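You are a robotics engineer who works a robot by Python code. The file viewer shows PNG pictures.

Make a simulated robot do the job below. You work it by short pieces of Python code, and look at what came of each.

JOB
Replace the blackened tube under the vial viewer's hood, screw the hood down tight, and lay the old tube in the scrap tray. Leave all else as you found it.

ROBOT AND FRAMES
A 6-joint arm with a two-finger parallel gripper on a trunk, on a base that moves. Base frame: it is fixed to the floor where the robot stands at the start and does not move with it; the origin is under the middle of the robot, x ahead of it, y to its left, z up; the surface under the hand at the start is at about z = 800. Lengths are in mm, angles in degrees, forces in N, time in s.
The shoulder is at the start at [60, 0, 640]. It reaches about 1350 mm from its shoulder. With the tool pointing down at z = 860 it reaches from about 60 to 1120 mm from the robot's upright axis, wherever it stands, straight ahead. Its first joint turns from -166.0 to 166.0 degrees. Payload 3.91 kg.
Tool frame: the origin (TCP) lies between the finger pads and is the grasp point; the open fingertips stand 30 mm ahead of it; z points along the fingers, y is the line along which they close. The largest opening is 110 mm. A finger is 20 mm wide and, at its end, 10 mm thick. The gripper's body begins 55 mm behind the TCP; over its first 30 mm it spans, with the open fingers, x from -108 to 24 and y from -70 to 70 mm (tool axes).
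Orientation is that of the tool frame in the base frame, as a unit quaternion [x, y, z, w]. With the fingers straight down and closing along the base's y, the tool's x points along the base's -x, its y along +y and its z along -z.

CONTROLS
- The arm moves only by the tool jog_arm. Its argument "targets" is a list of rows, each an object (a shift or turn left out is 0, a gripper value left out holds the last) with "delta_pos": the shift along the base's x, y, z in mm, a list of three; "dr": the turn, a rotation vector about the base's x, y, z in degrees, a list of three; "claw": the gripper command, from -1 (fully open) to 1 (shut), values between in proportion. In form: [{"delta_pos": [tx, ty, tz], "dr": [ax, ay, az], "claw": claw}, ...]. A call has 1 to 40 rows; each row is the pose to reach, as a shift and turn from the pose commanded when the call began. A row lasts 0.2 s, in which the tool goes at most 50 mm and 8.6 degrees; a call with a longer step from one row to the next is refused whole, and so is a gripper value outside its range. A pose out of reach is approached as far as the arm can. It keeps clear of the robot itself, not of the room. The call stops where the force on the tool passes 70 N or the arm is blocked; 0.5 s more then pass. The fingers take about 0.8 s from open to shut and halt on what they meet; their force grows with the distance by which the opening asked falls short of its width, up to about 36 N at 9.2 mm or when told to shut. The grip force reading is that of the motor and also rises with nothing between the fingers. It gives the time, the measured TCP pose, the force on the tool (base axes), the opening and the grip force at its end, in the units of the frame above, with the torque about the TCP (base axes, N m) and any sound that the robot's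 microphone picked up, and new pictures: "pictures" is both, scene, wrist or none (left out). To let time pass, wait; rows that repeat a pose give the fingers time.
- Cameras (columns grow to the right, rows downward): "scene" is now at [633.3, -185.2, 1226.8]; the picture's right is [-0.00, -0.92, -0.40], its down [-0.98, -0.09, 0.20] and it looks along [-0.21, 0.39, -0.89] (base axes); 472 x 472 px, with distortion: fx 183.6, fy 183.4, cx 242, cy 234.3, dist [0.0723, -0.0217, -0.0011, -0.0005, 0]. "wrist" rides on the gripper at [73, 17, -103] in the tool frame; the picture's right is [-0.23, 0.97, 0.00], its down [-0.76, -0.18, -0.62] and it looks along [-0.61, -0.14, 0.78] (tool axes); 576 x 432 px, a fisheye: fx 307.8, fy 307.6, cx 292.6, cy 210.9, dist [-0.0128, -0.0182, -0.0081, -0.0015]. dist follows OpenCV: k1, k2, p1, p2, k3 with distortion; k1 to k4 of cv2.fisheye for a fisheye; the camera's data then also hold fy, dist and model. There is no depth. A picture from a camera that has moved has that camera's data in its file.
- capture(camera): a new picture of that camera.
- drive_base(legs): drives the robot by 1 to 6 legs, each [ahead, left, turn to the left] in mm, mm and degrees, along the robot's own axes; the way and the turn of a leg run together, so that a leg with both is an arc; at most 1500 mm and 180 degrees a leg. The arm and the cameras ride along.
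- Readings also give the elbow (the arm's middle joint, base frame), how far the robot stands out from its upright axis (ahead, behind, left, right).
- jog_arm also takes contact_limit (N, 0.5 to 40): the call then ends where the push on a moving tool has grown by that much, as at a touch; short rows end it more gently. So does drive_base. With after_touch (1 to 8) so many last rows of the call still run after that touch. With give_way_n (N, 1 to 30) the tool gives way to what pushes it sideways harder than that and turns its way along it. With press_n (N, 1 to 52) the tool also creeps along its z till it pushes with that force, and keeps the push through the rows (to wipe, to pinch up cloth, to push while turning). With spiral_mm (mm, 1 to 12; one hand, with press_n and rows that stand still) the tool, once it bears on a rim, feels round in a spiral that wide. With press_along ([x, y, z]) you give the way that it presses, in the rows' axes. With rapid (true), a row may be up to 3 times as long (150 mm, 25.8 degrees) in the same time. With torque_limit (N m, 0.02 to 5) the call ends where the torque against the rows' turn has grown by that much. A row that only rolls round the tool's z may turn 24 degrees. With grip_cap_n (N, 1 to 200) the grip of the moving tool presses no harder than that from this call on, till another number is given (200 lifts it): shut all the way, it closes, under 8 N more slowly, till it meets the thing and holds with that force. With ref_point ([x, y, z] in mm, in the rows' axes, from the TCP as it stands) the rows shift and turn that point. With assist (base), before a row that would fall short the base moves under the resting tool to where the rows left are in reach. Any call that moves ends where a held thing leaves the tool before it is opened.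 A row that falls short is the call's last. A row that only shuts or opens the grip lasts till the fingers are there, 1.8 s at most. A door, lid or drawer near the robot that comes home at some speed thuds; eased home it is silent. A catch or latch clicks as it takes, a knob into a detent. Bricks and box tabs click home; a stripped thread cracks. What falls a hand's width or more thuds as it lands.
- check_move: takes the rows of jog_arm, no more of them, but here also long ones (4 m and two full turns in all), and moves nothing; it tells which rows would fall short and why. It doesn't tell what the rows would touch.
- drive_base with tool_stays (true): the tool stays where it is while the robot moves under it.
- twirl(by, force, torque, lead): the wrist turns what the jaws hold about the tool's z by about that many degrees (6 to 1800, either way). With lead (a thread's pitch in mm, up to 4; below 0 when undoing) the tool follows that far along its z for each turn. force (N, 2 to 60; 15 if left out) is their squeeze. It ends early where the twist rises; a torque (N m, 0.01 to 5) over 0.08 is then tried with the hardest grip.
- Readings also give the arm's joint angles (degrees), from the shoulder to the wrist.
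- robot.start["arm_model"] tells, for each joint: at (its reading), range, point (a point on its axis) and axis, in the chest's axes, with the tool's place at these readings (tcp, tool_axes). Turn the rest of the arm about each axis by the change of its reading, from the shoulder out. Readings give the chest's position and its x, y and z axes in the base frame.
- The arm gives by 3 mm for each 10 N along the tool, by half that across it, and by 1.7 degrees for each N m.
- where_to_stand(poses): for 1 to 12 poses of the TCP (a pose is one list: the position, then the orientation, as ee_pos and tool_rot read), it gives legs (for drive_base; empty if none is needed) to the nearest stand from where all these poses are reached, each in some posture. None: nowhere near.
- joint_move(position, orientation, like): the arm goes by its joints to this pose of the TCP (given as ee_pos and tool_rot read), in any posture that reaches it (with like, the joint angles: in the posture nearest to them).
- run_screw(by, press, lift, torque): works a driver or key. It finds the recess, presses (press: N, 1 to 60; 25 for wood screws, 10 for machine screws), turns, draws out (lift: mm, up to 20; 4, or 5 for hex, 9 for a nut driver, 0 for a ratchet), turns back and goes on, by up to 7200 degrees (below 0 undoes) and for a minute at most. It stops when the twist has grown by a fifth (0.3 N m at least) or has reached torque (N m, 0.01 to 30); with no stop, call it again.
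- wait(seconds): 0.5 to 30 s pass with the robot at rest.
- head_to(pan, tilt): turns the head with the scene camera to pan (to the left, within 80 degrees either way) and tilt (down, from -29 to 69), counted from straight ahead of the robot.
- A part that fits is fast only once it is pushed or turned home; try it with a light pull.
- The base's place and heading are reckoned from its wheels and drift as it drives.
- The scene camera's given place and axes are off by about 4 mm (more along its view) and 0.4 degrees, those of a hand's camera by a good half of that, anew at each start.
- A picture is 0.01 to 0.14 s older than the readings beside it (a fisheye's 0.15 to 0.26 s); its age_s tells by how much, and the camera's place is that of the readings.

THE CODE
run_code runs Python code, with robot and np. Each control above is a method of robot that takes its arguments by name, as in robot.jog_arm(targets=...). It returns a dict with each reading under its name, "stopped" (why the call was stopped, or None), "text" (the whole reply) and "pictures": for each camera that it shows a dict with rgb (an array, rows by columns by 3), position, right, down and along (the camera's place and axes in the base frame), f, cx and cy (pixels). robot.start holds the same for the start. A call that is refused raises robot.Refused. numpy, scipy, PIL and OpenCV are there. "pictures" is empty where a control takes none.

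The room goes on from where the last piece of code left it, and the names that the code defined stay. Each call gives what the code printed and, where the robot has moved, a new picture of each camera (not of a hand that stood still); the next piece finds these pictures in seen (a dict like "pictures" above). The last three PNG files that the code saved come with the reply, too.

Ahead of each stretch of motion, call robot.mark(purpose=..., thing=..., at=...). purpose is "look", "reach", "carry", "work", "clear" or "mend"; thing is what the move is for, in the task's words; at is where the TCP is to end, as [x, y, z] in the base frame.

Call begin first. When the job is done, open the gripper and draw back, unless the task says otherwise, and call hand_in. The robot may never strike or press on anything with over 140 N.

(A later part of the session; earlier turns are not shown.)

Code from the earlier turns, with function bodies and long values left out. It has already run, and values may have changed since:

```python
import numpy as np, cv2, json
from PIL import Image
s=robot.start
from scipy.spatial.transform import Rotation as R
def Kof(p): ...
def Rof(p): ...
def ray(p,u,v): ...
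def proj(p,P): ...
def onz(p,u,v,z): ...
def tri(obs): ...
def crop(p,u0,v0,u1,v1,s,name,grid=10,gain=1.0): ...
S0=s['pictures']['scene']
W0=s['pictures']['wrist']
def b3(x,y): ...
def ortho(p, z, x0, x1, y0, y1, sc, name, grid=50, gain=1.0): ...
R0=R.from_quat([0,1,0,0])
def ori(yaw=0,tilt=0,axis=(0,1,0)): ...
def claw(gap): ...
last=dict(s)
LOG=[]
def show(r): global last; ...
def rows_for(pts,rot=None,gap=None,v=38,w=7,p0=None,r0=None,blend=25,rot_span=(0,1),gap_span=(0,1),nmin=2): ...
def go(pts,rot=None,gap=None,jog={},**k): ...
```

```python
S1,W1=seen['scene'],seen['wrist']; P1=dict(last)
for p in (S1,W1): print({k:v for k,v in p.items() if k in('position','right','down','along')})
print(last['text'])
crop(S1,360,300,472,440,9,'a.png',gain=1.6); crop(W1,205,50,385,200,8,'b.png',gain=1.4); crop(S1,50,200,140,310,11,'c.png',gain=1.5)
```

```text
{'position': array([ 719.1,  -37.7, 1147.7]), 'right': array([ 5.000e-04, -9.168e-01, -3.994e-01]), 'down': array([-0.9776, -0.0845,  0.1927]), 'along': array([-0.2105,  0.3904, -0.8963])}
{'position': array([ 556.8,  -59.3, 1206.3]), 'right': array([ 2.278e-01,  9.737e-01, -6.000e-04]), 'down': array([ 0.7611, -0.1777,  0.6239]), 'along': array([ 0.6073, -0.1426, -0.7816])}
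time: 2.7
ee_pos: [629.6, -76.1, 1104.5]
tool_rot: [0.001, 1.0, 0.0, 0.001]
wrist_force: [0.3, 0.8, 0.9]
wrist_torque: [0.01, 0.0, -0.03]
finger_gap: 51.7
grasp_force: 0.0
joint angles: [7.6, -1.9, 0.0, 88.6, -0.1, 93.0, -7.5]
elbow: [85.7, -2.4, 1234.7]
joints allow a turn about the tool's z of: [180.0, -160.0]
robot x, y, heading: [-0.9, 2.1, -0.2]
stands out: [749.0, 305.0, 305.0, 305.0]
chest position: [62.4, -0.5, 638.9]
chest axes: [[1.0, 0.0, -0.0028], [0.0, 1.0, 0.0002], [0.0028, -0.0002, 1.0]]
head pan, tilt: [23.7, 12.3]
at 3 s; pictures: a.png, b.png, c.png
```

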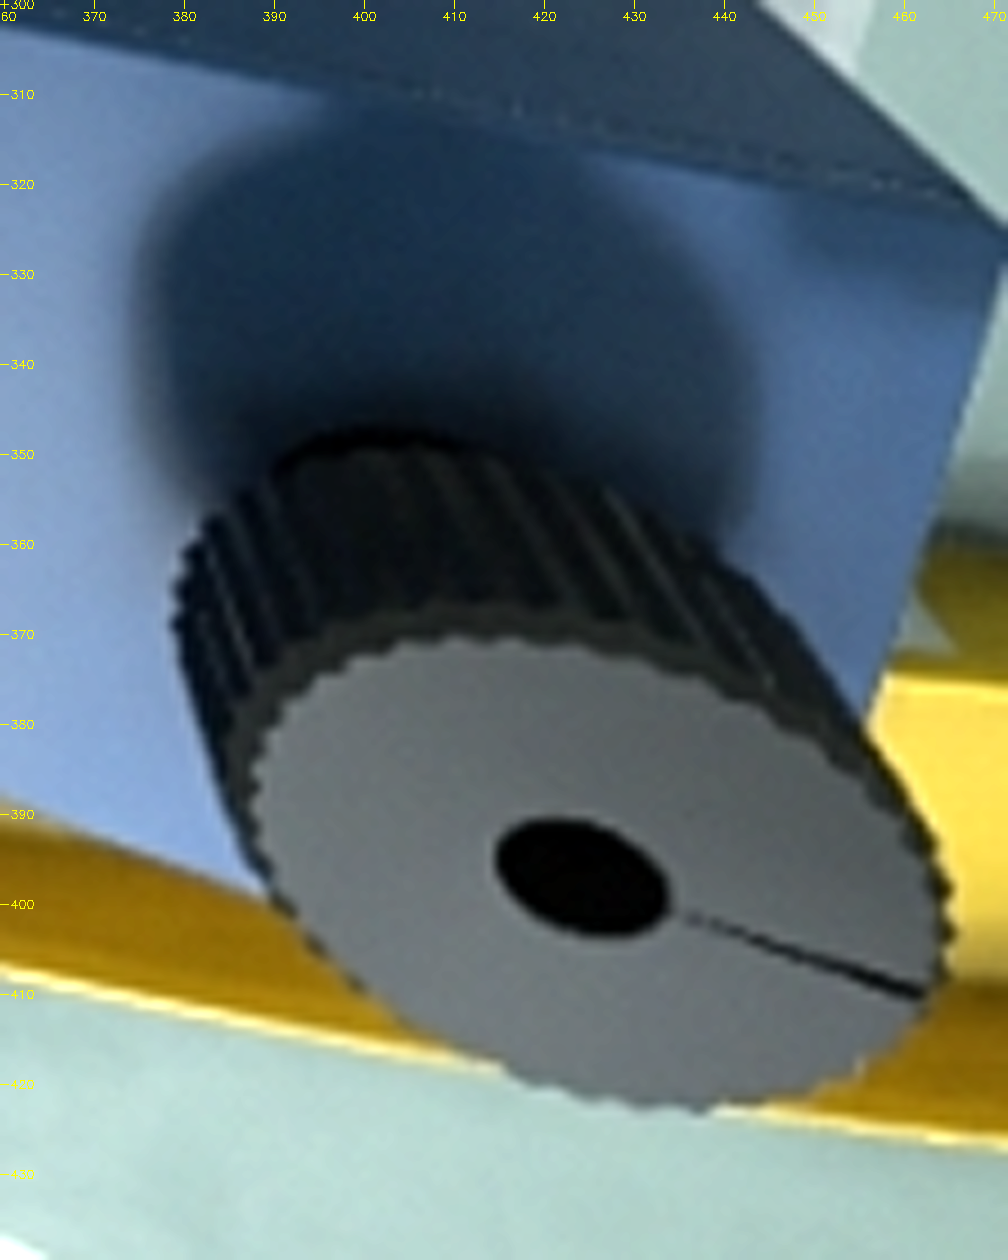

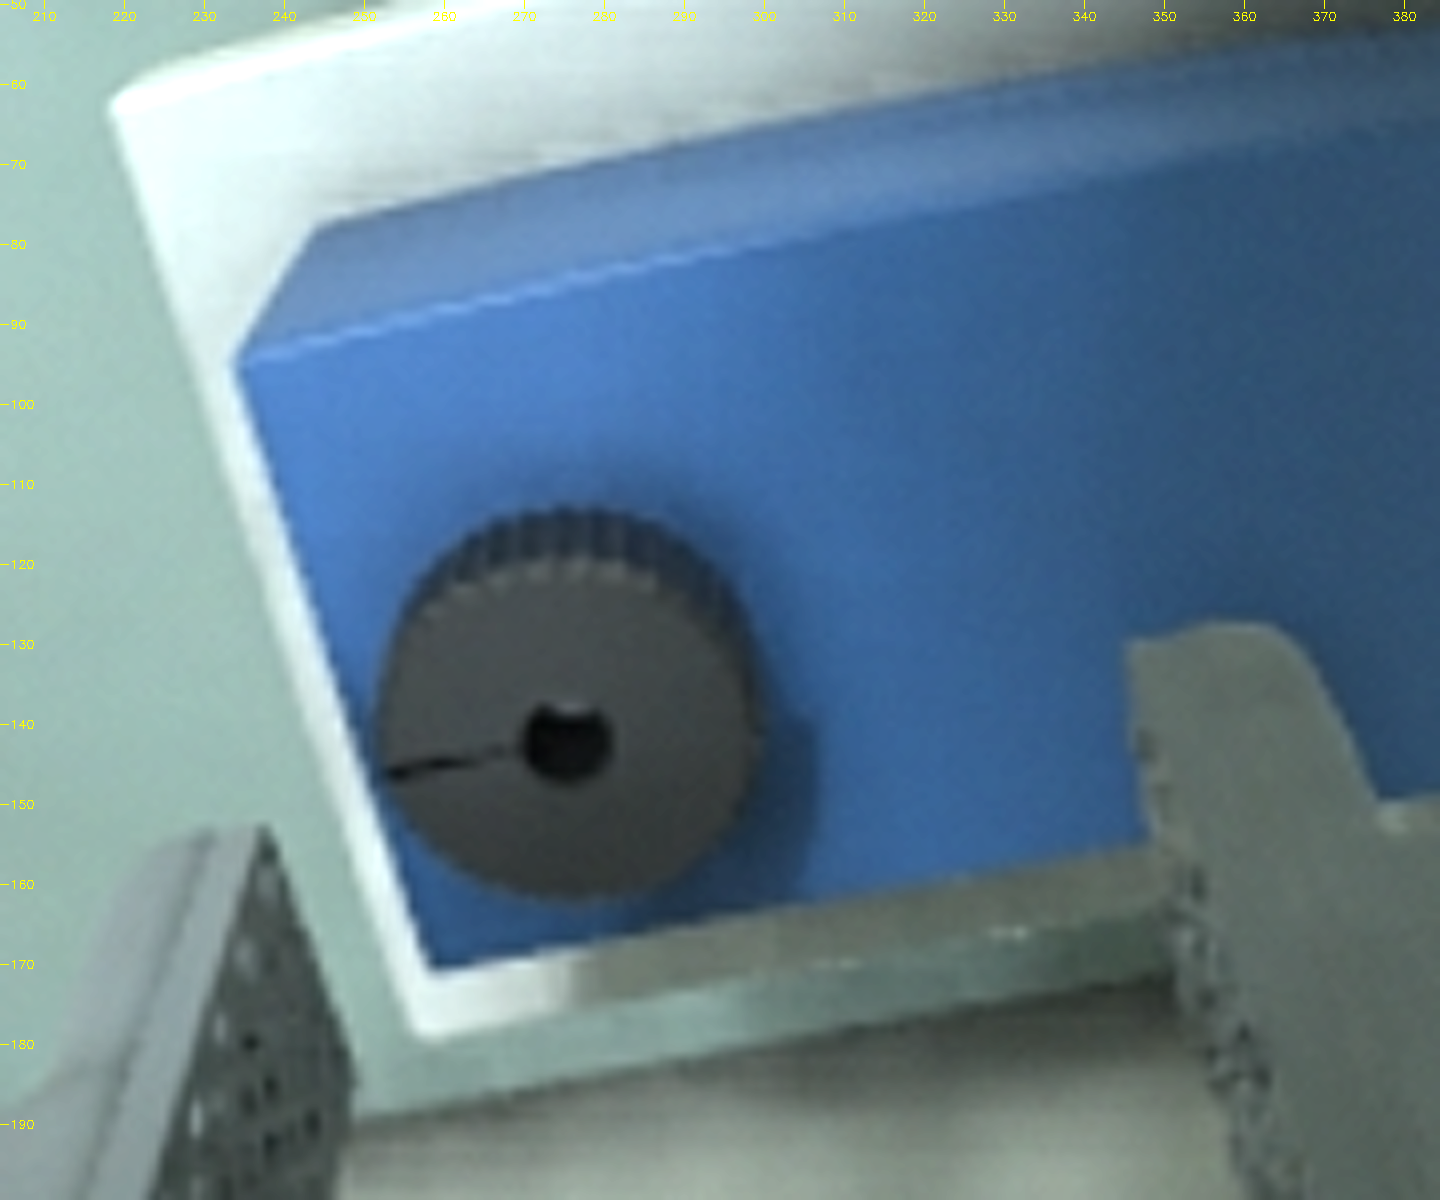

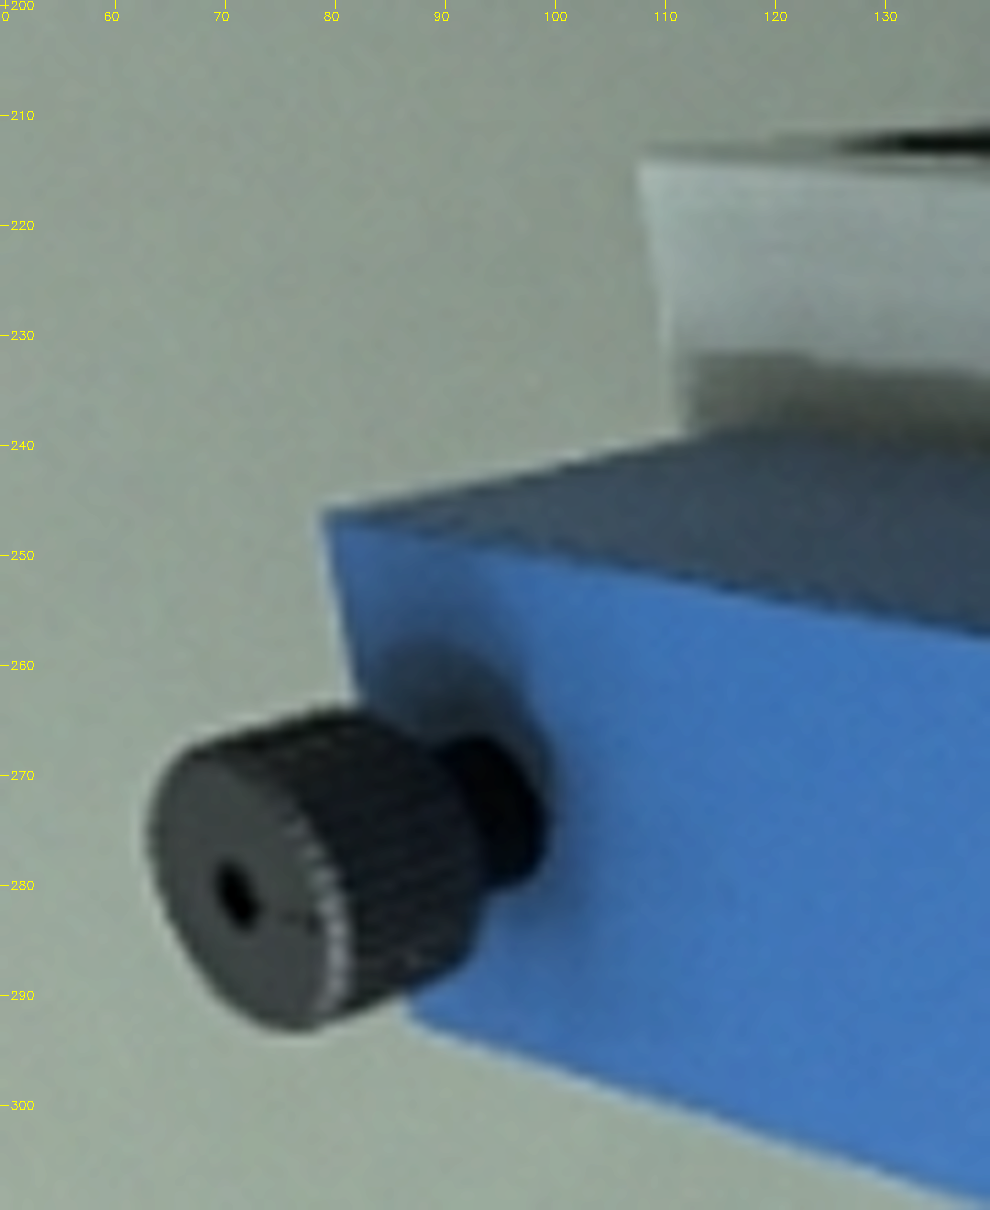

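```python
from scipy.optimize import least_squares
PICS={'S0':S0,'W0':W0,'S1':S1,'W1':W1}
OBS={
'nutR':{'S0':(219,195.7),'S1':(424.2,397.1),'W1':(275.4,142.0)},
'nutL':{'S0':(67.7,191.8),'S1':(70.9,280.9)},
'hoodTBR':{'S0':(244.6,169.2),'W1':(258.4,171.0),'S1':(472,324.5)},
'hoodTFR':{'S0':(244.4,220.3),'W1':(233.5,94.6)},
'hoodBFR':{'S0':(255.6,216.5),'W1':(244,77.7),'W0':(413.2,113.2)},
'hoodTBL':{'S0':(72.4,174.4),'S1':(78.6,246.1)},
'hoodTFL':{'S0':(79.6,208.1),'S1':(86.8,292.4)},
'plateFR':{'S0':(266.2,229.4),'W0':(398.7,99.7),'W1':(217.8,62.5)},
'plateBR':{'S0':(269.7,144.7),'W0':(402,181.3),'W1':(256.2,179.7)},
'plateBL':{'S0':b3(282,480),'S1':(107.3,214)},
}
for k,o in OBS.items(): print(k,tri([(PICS[n],*uv) for n,uv in o.items()]))
def adj(p,c):
    q=dict(p); Rm=Rof(p); q['position']=p['position']+Rm@c[:3]; Rn=Rm@R.from_rotvec(np.radians(c[3:6])).as_matrix()
    q['right'],q['down'],q['along']=Rn.T; return q
CAL={'S':np.zeros(6),'W':np.zeros(6)}
def C(p): return adj(p,CAL['W' if p['model']=='fisheye' else 'S'])
def bundle(extra=None,verbose=True):
    names=[k for k in OBS if len(OBS[k])>1]
    x0=np.r_[CAL['S'],CAL['W'],np.concatenate([tri([(PICS[n],*uv) for n,uv in OBS[k].items()])[0] for k in names])]
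    def res(x):
        cs={'S':x[:6],'W':x[6:12]}; A={n:adj(p,cs[n[0]]) for n,p in PICS.items()}
        r=[x[:6]/[2.5,2.5,4,.3,.3,.3],x[6:12]/[1.5,1.5,2.5,.2,.2,.2]]
        pts={k:x[12+3*i:15+3*i] for i,k in enumerate(names)}
        for k in names:
            for n,uv in OBS[k].items():
                d=np.linalg.norm(pts[k]-A[n]['position']); sg=np.hypot(.45,.35*A[n]['f']/d)
                r.append((proj(A[n],pts[k])[0]-uv)/sg)
        if extra: r.append(extra(pts,cs,A))
        return np.concatenate(r)
    so=least_squares(res,x0,loss='soft_l1',f_scale=2); x=so.x; CAL['S']=x[:6]; CAL['W']=x[6:12]
    sd=np.sqrt(np.diag(np.linalg.inv(so.jac.T@so.jac)))
    print('S',x[:6].round(2),'W',x[6:12].round(2),'cost',round(so.cost,1)); out={}
    for i,k in enumerate(names):
        out[k]=x[12+3*i:15+3*i]
        if verbose: print(k,out[k].round(1),sd[12+3*i:15+3*i].round(1),{n:(proj(C(PICS[n]),out[k])[0]-uv).round(1).tolist() for n,uv in OBS[k].items()})
    return out
PT=bundle()
def tool2base(r,p): return np.array(r['ee_pos'])+R.from_quat(r['tool_rot']).apply(p)
g=P1['finger_gap']/2
for hw in (10,8,7):
  print(hw,proj(W1,tool2base(P1,[[hw,g,30],[-hw,g,30],[hw,-g,30],[-hw,-g,30]])).round(1).tolist())
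  print(hw,proj(W0,tool2base(s,[[hw,55,30],[-hw,55,30],[hw,-55,30],[-hw,-55,30]])).round(1).tolist())
```

```text
nutR (array([ 629.7,  -84.2, 1052.2]), [2.9, 0.5, 2.9])
nutL (array([ 633.9,  187.4, 1054.3]), [0.2, 0.2])
hoodTBR (array([ 657.7, -104.6, 1030.8]), [2.8, 2.9, 0.7])
hoodTFR (array([ 601.7, -103.9, 1031.7]), [2.4, 2.4])
hoodBFR (array([ 601.7, -104.1,  989. ]), [3.3, 2.2, 1.9])
hoodTBL (array([ 662.2,  206.7, 1034.3]), [0.3, 0.3])
hoodTFL (array([ 606.8,  206.8, 1034.2]), [0.1, 0.1])
plateFR (array([ 584.8, -119.2,  987.9]), [3.2, 1.8, 1.9])
plateBR (array([ 689.3, -120.5,  987.3]), [3.9, 1.8, 2.4])
plateBL (array([692.9, 220.2, 991.7]), [0.5, 0.5])
S [2.53 2.38 3.41 0.04 0.06 0.06] W [ 0.85  0.93 -0.03  0.12  0.26 -0.29] cost 6.3
nutR [ 628.8  -84.6 1050.4] [1.7 1.6 2. ] {'S0': [0.3, -0.1], 'S1': [-0.1, 0.1], 'W1': [0.1, 0.2]}
nutL [ 631.3  185.5 1050.4] [2.  3.  2.5] {'S0': [0.2, -0.0], 'S1': [-0.1, 0.0]}
hoodTBR [ 656.5 -104.8 1029.7] [1.7 1.6 2.1] {'S0': [-0.1, -0.0], 'W1': [-0.1, -0.0], 'S1': [-0.0, -0.0]}
hoodTFR [ 601.1 -104.6 1029.5] [1.7 1.6 2.3] {'S0': [-0.0, -0.0], 'W1': [-0.0, -0.0]}
hoodBFR [ 600.9 -104.   989.1] [1.8 1.6 2.3] {'S0': [0.0, 0.1], 'W1': [0.0, 0.6], 'W0': [0.1, -0.5]}
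hoodTBL [ 659.6  204.5 1030.6] [2.  3.7 2.7] {'S0': [0.2, -0.0], 'S1': [-0.1, 0.0]}
hoodTFL [ 604.2  205.2 1030.4] [2.2 3.2 2.6] {'S0': [-0.2, 0.0], 'S1': [0.2, -0.0]}
plateFR [ 584.2 -119.2  988.2] [1.8 1.7 2.2] {'S0': [0.1, 0.1], 'W0': [0.1, -0.1], 'W1': [0.0, 0.2]}
plateBR [ 687.8 -119.9  987.8] [1.8 1.7 2.3] {'S0': [0.1, -0.1], 'W0': [0.1, -0.3], 'W1': [-0.1, 0.2]}
plateBL [690.2 219.8 987.3] [1.9 4.8 3.5] {'S0': [-0.5, 0.1], 'S1': [0.4, -0.1]}
10 [[342.1, 134.3], [347.8, 169.7], [237.2, 156.0], [249.3, 188.7]]
10 [[401.7, 122.9], [403.6, 158.8], [184.6, 167.7], [199.1, 198.1]]
8 [[342.8, 138.0], [347.3, 166.4], [238.4, 159.5], [248.2, 185.6]]
8 [[402.0, 126.7], [403.5, 155.4], [186.1, 170.9], [197.7, 195.2]]
7 [[343.1, 139.9], [347.0, 164.7], [239.1, 161.2], [247.6, 184.0]]
7 [[402.1, 128.6], [403.4, 153.7], [186.8, 172.5], [197.0, 193.8]]
at 3 s; pictures: none, as the robot has not moved
```

```python
crop(S1,290,372,350,432,16,'a.png',gain=1.5,grid=5); crop(W0,165,150,225,210,16,'b.png',grid=5); crop(W1,330,115,390,185,16,'c.png',gain=1.5,grid=5)
print(proj(C(S1),tool2base(P1,[[10,g,30],[-10,g,30],[10,g+10,30],[-10,g+10,30]])).round(1))
print(proj(C(W1),tool2base(P1,[[10,g,30],[-10,g,30],[10,-g,30],[-10,-g,30]])).round(1))
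```

```text
[[336.3 436.2]
 [341.1 395.6]
 [310.  423.9]
 [313.  384.5]]
[[339.3 133.3]
 [344.9 168.8]
 [234.4 154.6]
 [246.5 187.4]]
at 3 s; pictures: a.png, b.png, c.png
```

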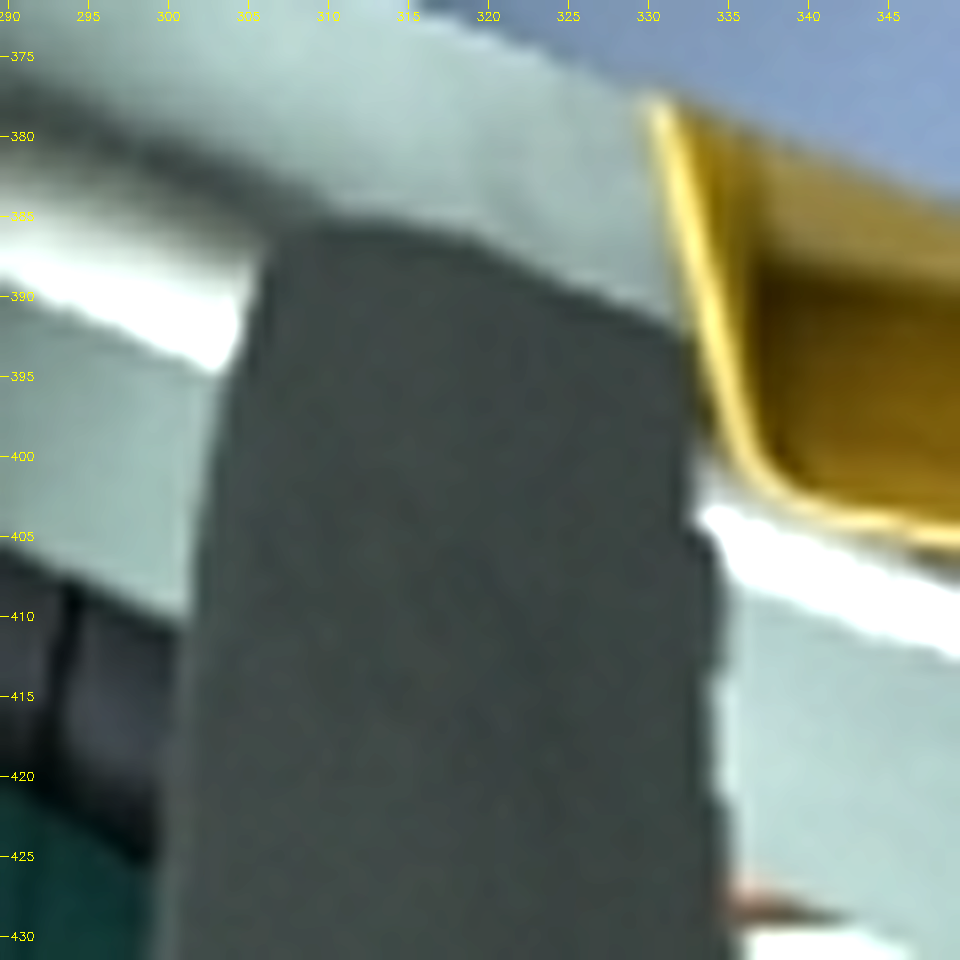

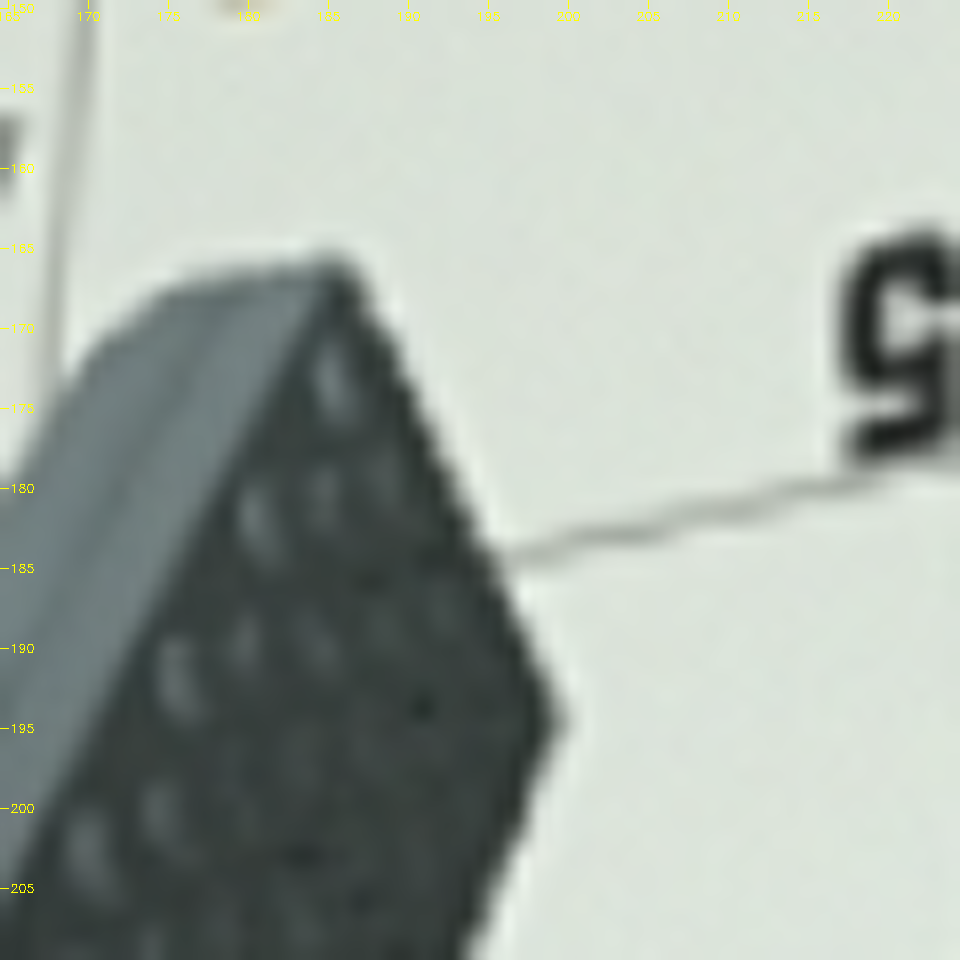

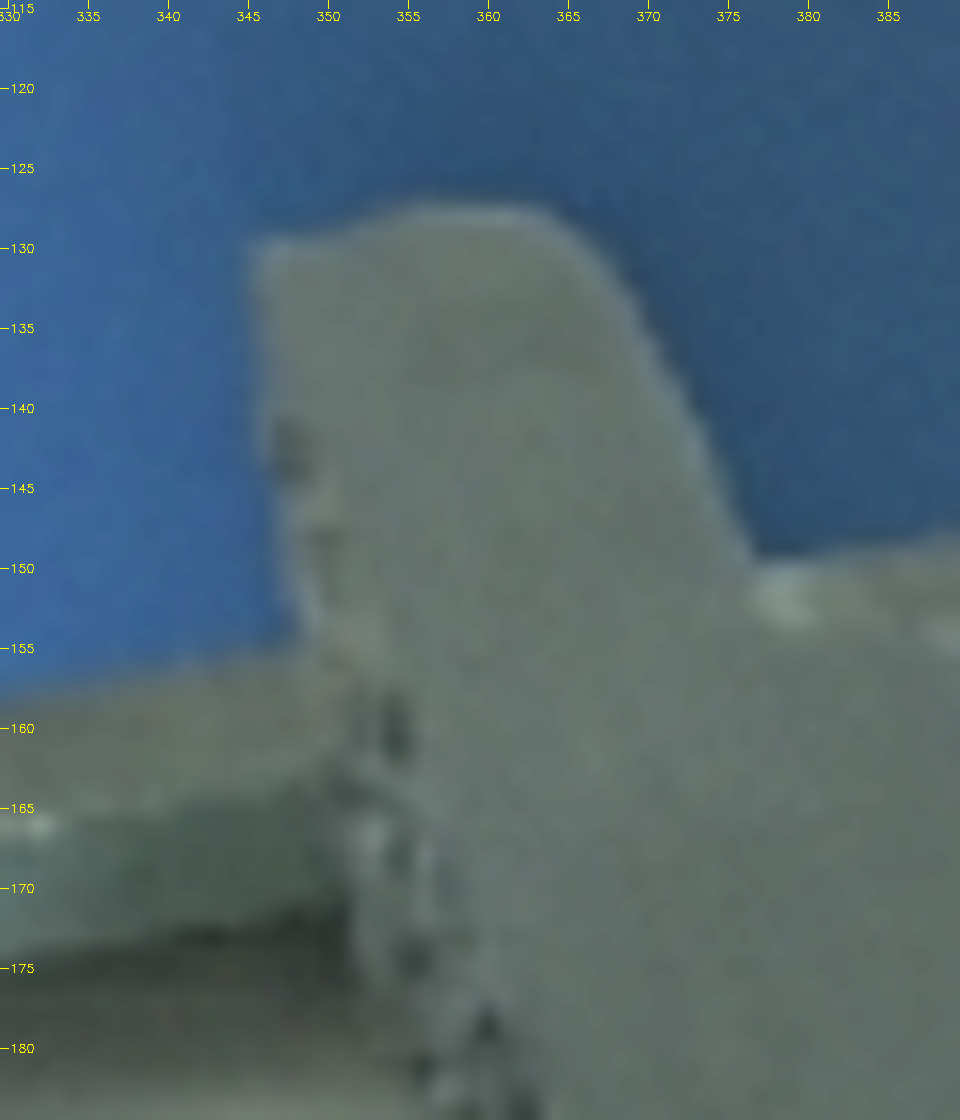

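```python
POSE={'0':s,'1':P1}
FING=[('W0',1,1,(404,120.6)),('W0',-1,1,(405.3,155.5)),('W0',1,-1,(185.7,165.2)),('W0',-1,-1,(199.8,194.6)),
      ('W1',1,1,(345,129.5)),('W1',1,-1,(237.4,152.4)),('W1',-1,-1,(249,184.7)),('S1',-1,1,(333,392.8))]
def ex(pts,cs,A):
    r=[]
    for n,sx,sy,uv in FING:
        ps=POSE[n[1:]]; g=ps['finger_gap']/2+(0.5 if n[1:]=='1' else 0)
        r.append((proj(A[n],tool2base(ps,[9.8*sx,sy*g,30]))[0]-uv)/1.0)
    return np.concatenate(r)
PT=bundle(ex)
print(ex(PT,CAL,{n:C(p) for n,p in PICS.items()}).round(1))
z=PT['nutR'][2]
a=ortho(C(S1),z,605,655,-110,-60,14,None,10,1.6); b=ortho(C(W1),z,605,655,-110,-60,14,None,10,1.6)
Image.fromarray(np.hstack([a,b])).save('a.png')
```

```text
S [4.31 2.2  1.99 0.09 0.11 0.04] W [-1.2   2.03  0.8   0.14  0.23 -0.25] cost 9.9
nutR [ 629.4  -86.9 1050.9] [0.4 0.3 0.5] {'S0': [0.2, -0.0], 'S1': [-0.1, 0.1], 'W1': [0.1, 0.1]}
nutL [ 632.   183.1 1050.8] [1.2 2.6 1.4] {'S0': [0.2, -0.0], 'S1': [-0.1, 0.0]}
hoodTBR [ 657.  -107.  1030.1] [0.4 0.4 0.6] {'S0': [-0.1, 0.0], 'W1': [-0.2, 0.1], 'S1': [-0.0, -0.0]}
hoodTFR [ 601.8 -106.9 1029.8] [0.5 0.5 1.2] {'S0': [-0.0, -0.1], 'W1': [-0.1, -0.1]}
hoodBFR [ 601.7 -106.4  989.3] [0.6 0.5 1.2] {'S0': [0.1, 0.0], 'W1': [-0.0, 0.6], 'W0': [0.2, -0.6]}
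hoodTBL [ 660.3  202.  1031. ] [1.1 3.4 1.8] {'S0': [0.2, -0.0], 'S1': [-0.1, 0.0]}
hoodTFL [ 604.8  202.8 1030.7] [1.4 2.8 1.6] {'S0': [-0.2, 0.0], 'S1': [0.2, -0.0]}
plateFR [ 584.9 -121.5  988.4] [0.5 0.5 1.2] {'S0': [0.2, -0.0], 'W0': [0.2, -0.2], 'W1': [-0.0, 0.2]}
plateBR [ 688.6 -122.3  987.9] [0.8 0.5 1.3] {'S0': [0.2, -0.0], 'W0': [0.2, -0.3], 'W1': [-0.0, 0.2]}
plateBL [690.8 217.2 987.7] [1.  4.5 2.8] {'S0': [-0.6, 0.1], 'S1': [0.4, -0.1]}
[-0.5 -0.4 -0.2  0.1 -0.2 -1.1 -0.3 -0.3  0.   1.4  0.2  0.3  0.3  0.4
 -0.1  0.1]
at 3 s; pictures: a.png
```

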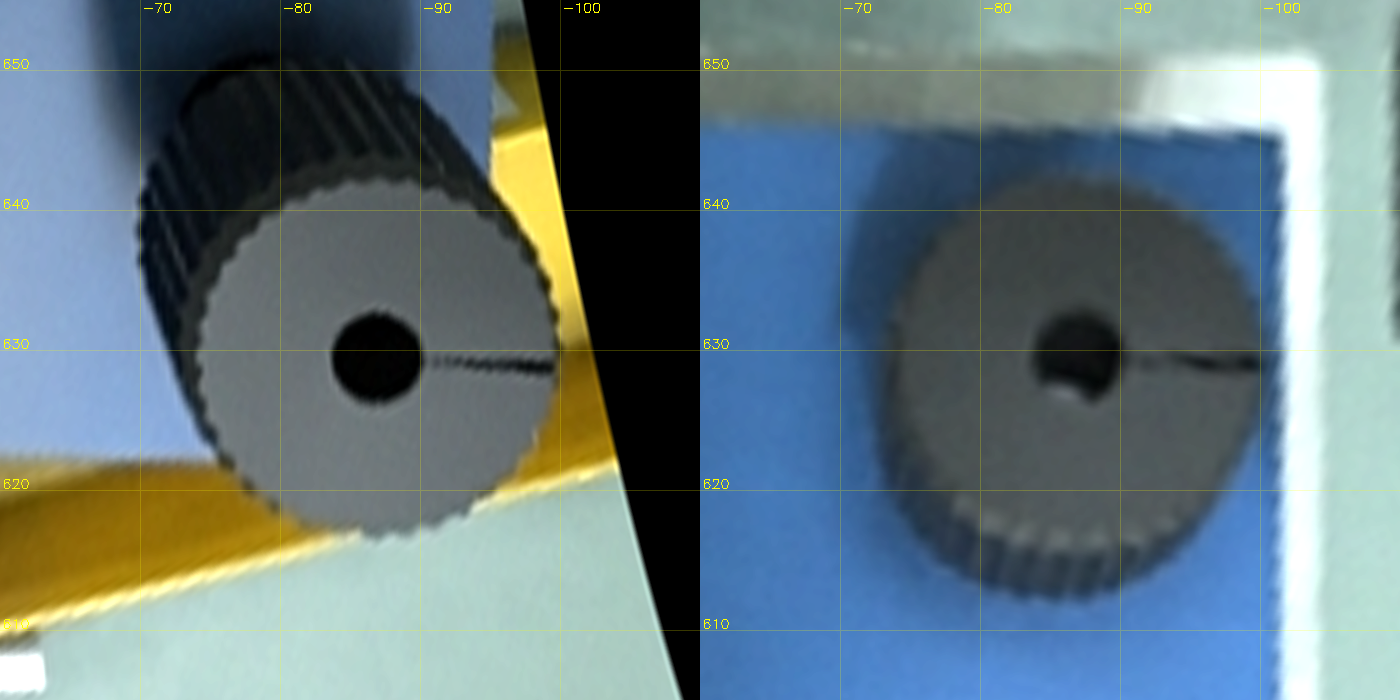

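```python
print('wall corner',tri([(C(S0),*b3(408,371)),(C(S1),154,146)]),onz(C(S0),*b3(466,899),803).round(1))
robot.mark(purpose='reach',thing="right thumb nut of the hood",at=[629.4,-86.9,1065])
r=go([[629.4,-86.9,1092],[629.4,-86.9,1065]],ori(0),gap=42,v=14,blend=8)
```

```text
wall corner (array([825.1, 331. , 794.9]), [0.8, 0.8]) [270.  326.4 803. ]
t 4.3 pos [629.7, -87.0, 1065.3] yaw,ry,rx [-0.1  0.  -0. ] F [-0.3, 0.3, -0.2] T [-0.02, 0.01, -0.02] gap 41.8 grip 0.0 stop None
   > joints allow a turn about the tool's z of: [180.0, -160.0]
at 4 s; pictures: scene, wrist
```

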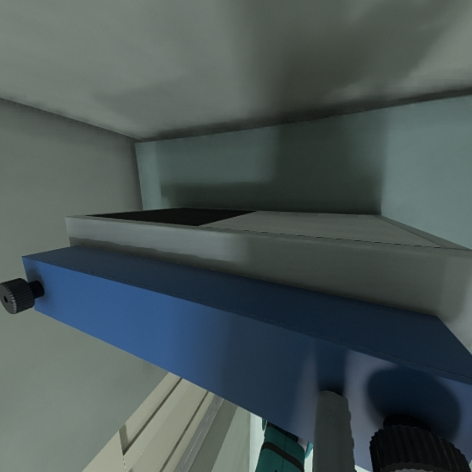

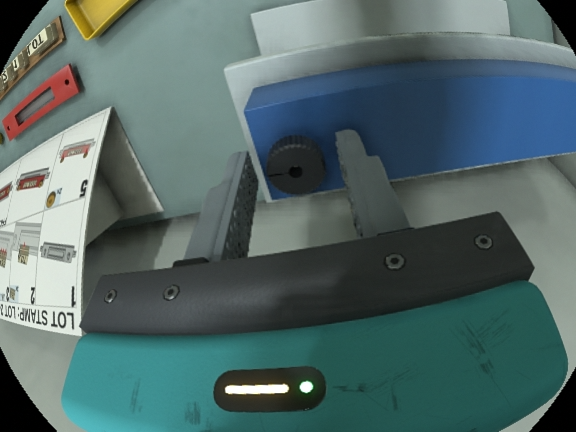

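```python
def keep(tag,pics=None):
    pics=seen if pics is None else pics
    if 'scene' in pics: PICS['S'+tag]=pics['scene']
    if 'wrist' in pics: PICS['W'+tag]=pics['wrist']
    POSE[tag]=dict(last)
keep('2')
print(proj(C(PICS['W2']),PT['nutR']))
crop(PICS['W2'],240,120,360,220,9,'a.png',gain=1.6)
robot.mark(purpose='work',thing="right thumb nut of the hood",at=[629.4,-86.9,1065])
r=show(robot.jog_arm(targets=[{'claw':1}]))
r=show(robot.jog_arm(targets=[{'dr':[0,0,3]},{'dr':[0,0,6]}]))
```

```text
[[293.00872325 170.77582053]]
t 4.9 pos [629.6, -86.7, 1065.4] yaw,ry,rx [-0.1  0.  -0. ] F [0.2, 1.5, 1.3] T [0.03, 0.0, 0.0] gap 26.9 grip 36.0 stop None
   > mean force: [-0.38, 1.22, 1.0]
   > joints allow a turn about the tool's z of: [180.0, -160.0]
t 5.7 pos [629.6, -86.7, 1065.5] yaw,ry,rx [ 6.1 -0.1 -0.1] F [-0.4, 1.8, 0.7] T [-0.05, -0.01, -0.06] gap 26.9 grip 35.7 stop None
   > joints allow a turn about the tool's z of: [180.0, -150.0]
at 6 s; pictures: scene, wrist, a.png
```

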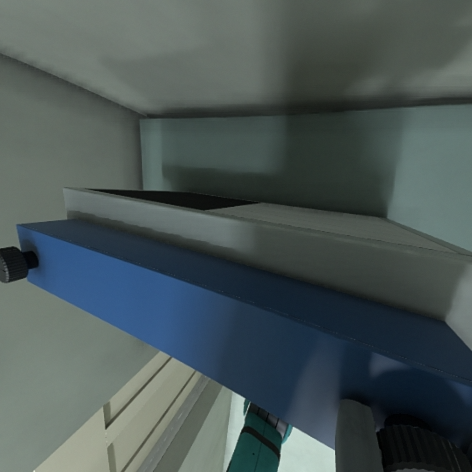

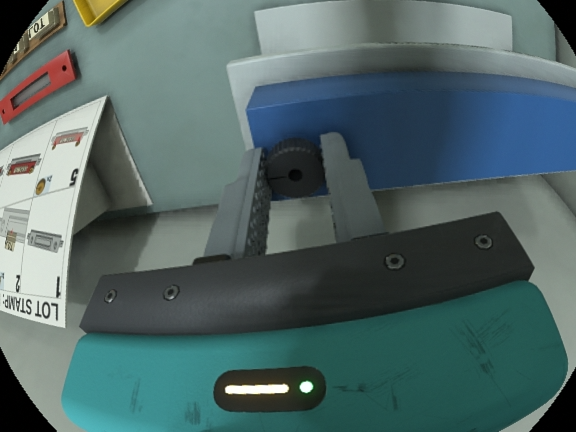

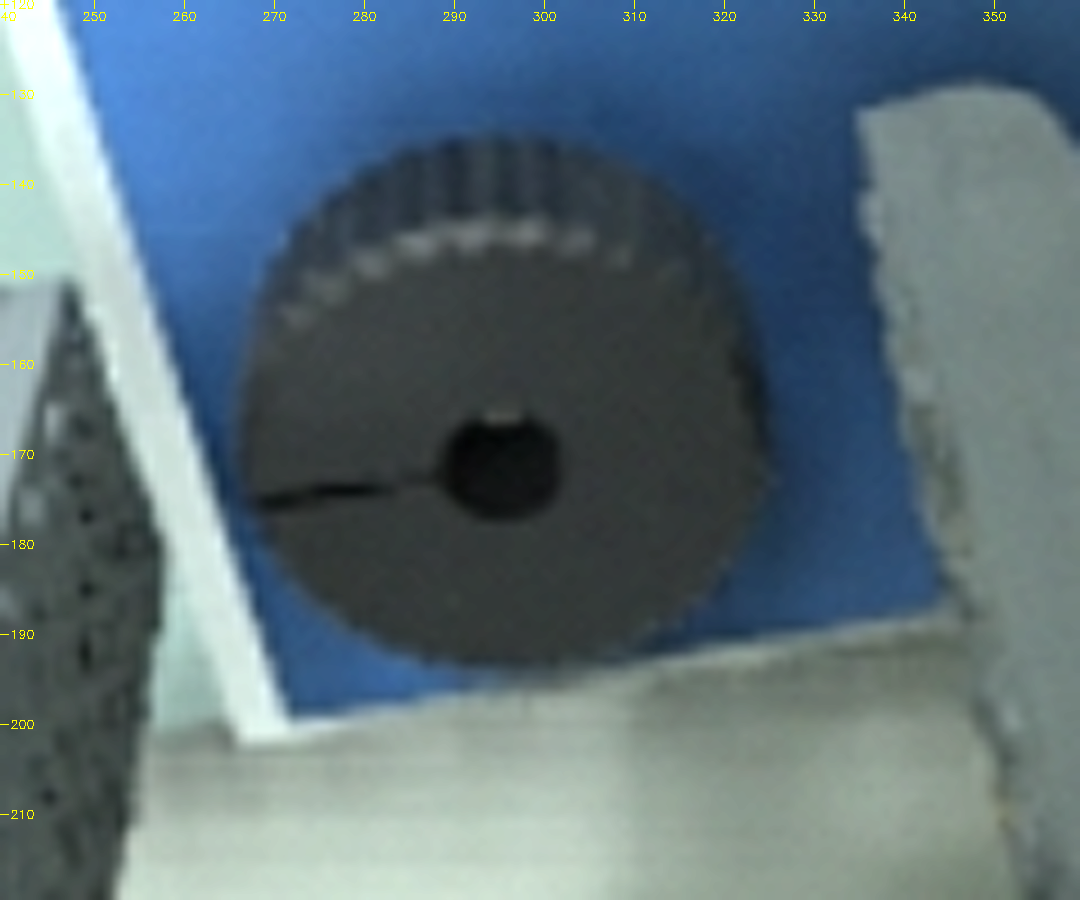

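```python
r=show(robot.twirl(by=-1800,force=15,torque=0.4,lead=-1))
print(r['text'])
```

```text
t 65.0 pos [629.4, -86.7, 1072.0] yaw,ry,rx [137.4   0.2   0.8] F [0.3, -0.2, -0.2] T [-0.01, 0.01, 0.01] gap 42.2 grip 0.0 stop None
   > mean force: [-0.56, -0.36, -2.16]
   > fingers rolled: -1390.0
   > strokes: 9
time: 65.0
ee_pos: [629.4, -86.7, 1072.0]
tool_rot: [0.932, -0.363, -0.004, -0.006]
wrist_force: [0.3, -0.2, -0.2]
mean force: [-0.56, -0.36, -2.16]
wrist_torque: [-0.01, 0.01, 0.01]
finger_gap: 42.2
grasp_force: 0.0
joint angles: [8.9, -1.9, 0.0, 92.0, 0.7, 90.1, -146.2]
elbow: [84.7, -3.4, 1236.7]
robot x, y, heading: [-0.9, 2.1, -0.2]
stands out: [695.0, 305.0, 305.0, 305.0]
chest position: [62.4, -0.5, 638.9]
chest axes: [[1.0, 0.0001, -0.0029], [-0.0001, 1.0, 0.0003], [0.0029, -0.0003, 1.0]]
head pan, tilt: [23.7, 12.3]
fingers rolled: -1390.0
strokes: 9
at 65 s; pictures: scene, wrist
```

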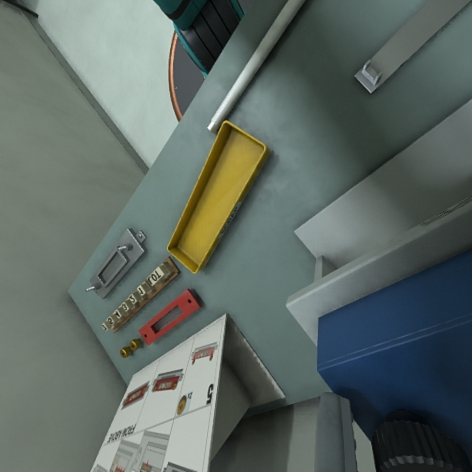

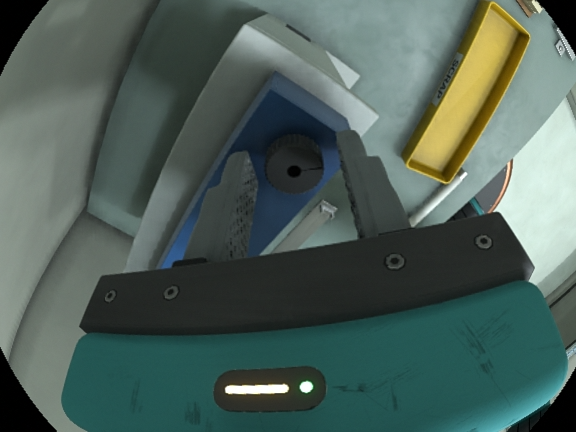

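```python
keep('3')
crop(PICS['W3'],240,120,360,220,9,'a.png',gain=2.2)
for dz in (0,2,4,6,8): print(dz,proj(C(PICS['W3']),np.array([629.5,-86.3,1050.9+dz])).round(1))
crop(PICS['S3'],300,340,472,472,7,'b.png',gain=2.5)
ortho(C(PICS['S3']),800,250,850,-620,340,1.5,'c.png')
```

```text
0 [[298.4 170.8]]
2 [[298.4 173. ]]
4 [[298.5 175.4]]
6 [[298.5 177.7]]
8 [[298.6 180.2]]
at 65 s; pictures: a.png, b.png, c.png
```

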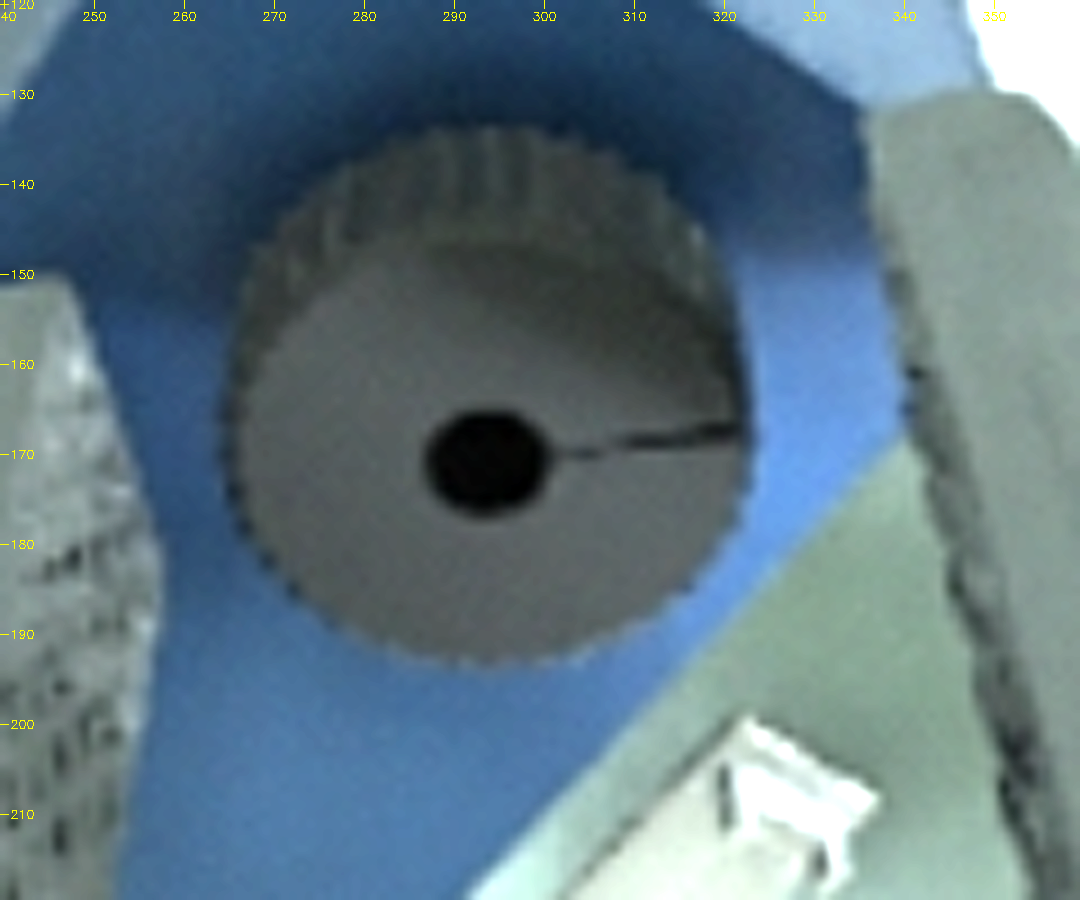

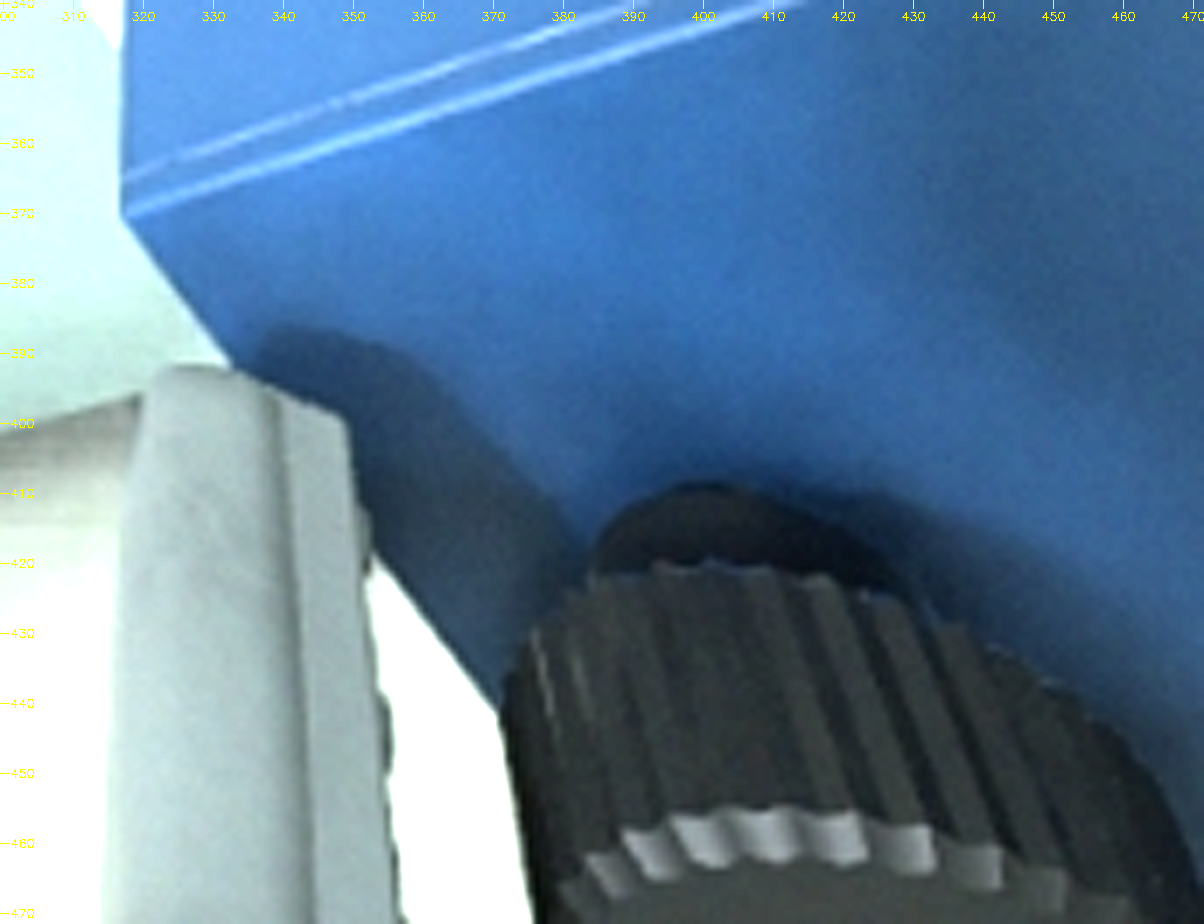

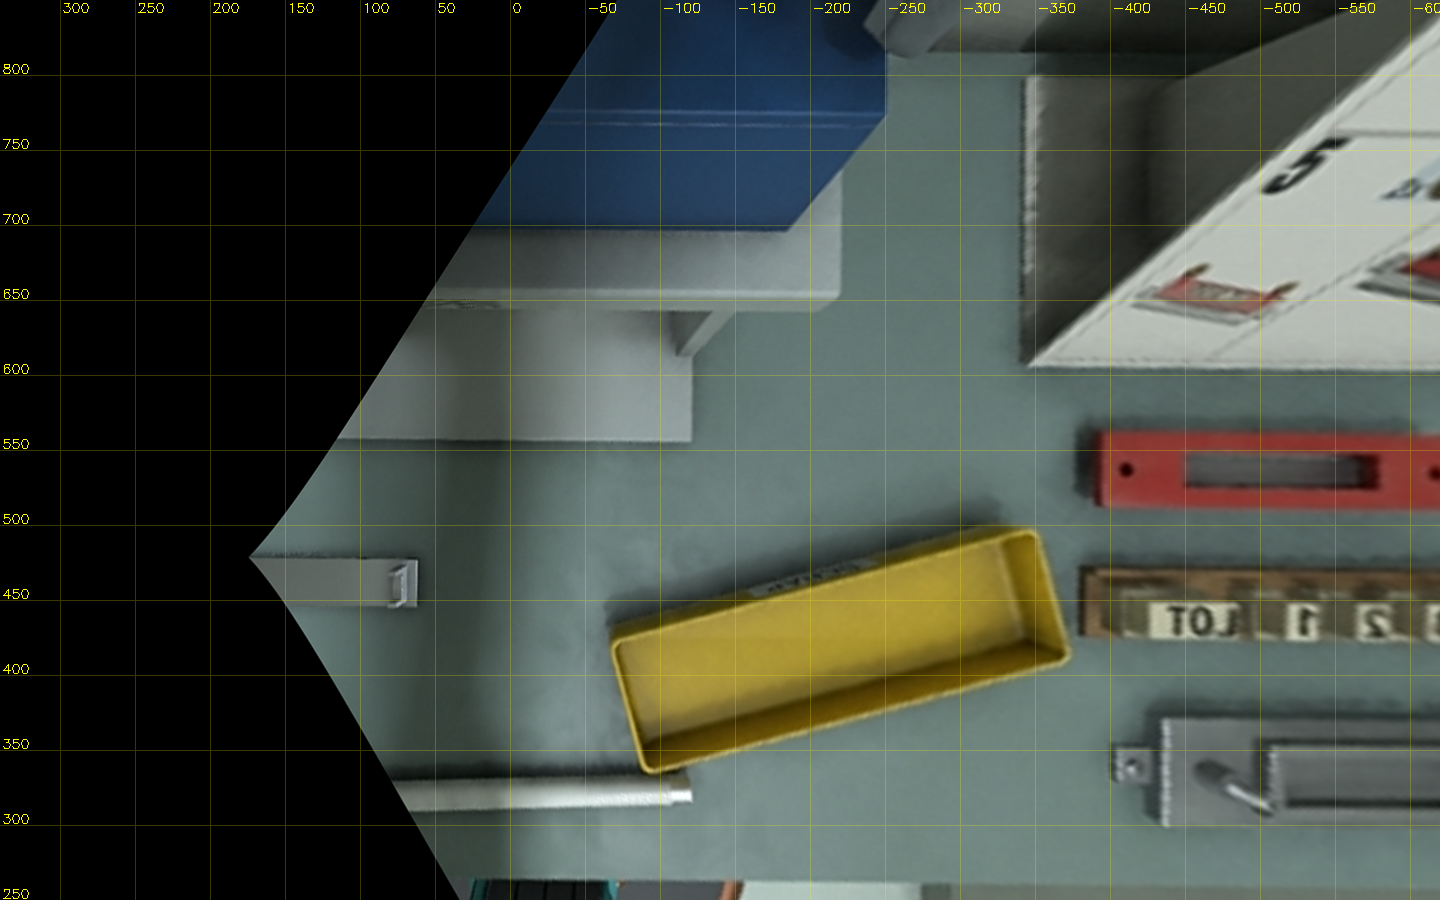

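```python
def rel(n):
    ps=POSE[n[1:]]; p=PICS[n]; Rt=R.from_quat(ps['tool_rot'])
    return Rt.inv().apply(p['position']-np.array(ps['ee_pos'])), np.degrees((Rt.inv()*R.from_matrix(Rof(p))).as_rotvec())
for n in sorted(PICS): print(n,[x.round(2) for x in rel(n)])
c=robot.capture(camera='wrist'); print(c['text']); print({k:v for k,v in c['pictures']['wrist'].items() if k!='rgb'})
print(PICS['W3']['position'])
```

```text
S0 [array([-89.62,  38.68, -42.1 ]), array([-28.02,  -9.04, -90.79])]
S1 [array([-89.51,  38.58, -43.02]), array([-28.05,  -8.94, -90.86])]
S2 [array([-89.82,  38.58, -43.8 ]), array([-28.06,  -8.97, -90.86])]
S3 [array([-90.02,  37.16, -43.45]), array([-28.16,  -9.19, -90.69])]
W0 [array([  71.8 ,   16.7 , -101.32]), array([-27.34, -34.63,  98.68])]
W1 [array([  72.63,   16.65, -101.95]), array([-27.32, -34.49,  98.67])]
W2 [array([  71.54,   17.46, -103.7 ]), array([-27.31, -34.63,  98.56])]
W3 [array([  74.56,   15.13, -102.02]), array([-27.38, -34.46,  98.84])]
taken
{'position': array([ 674.4, -149.7, 1173. ]), 'right': array([-0.8267, -0.5627, -0.0046]), 'down': array([-0.4381,  0.6386,  0.6326]), 'along': array([-0.353 ,  0.5249, -0.7745]), 'f': 307.8, 'cx': 292.6, 'cy': 210.9, 'fy': 307.6, 'dist': array([-0.0128, -0.0182, -0.0081, -0.0015]), 'model': 'fisheye', 'age_s': 0.221}
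[ 674.4 -149.7 1173. ]
at 65 s; pictures: none, as the robot has not moved
```

```python
crop(PICS['W3'],230,5,400,150,8,'a.png',gain=1.3)
crop(PICS['S3'],200,200,340,390,7,'b.png',gain=1.5)
crop(PICS['W2'],210,0,330,210,6,'c.png',gain=1.1)
```

```text
at 65 s; pictures: a.png, b.png, c.png
```

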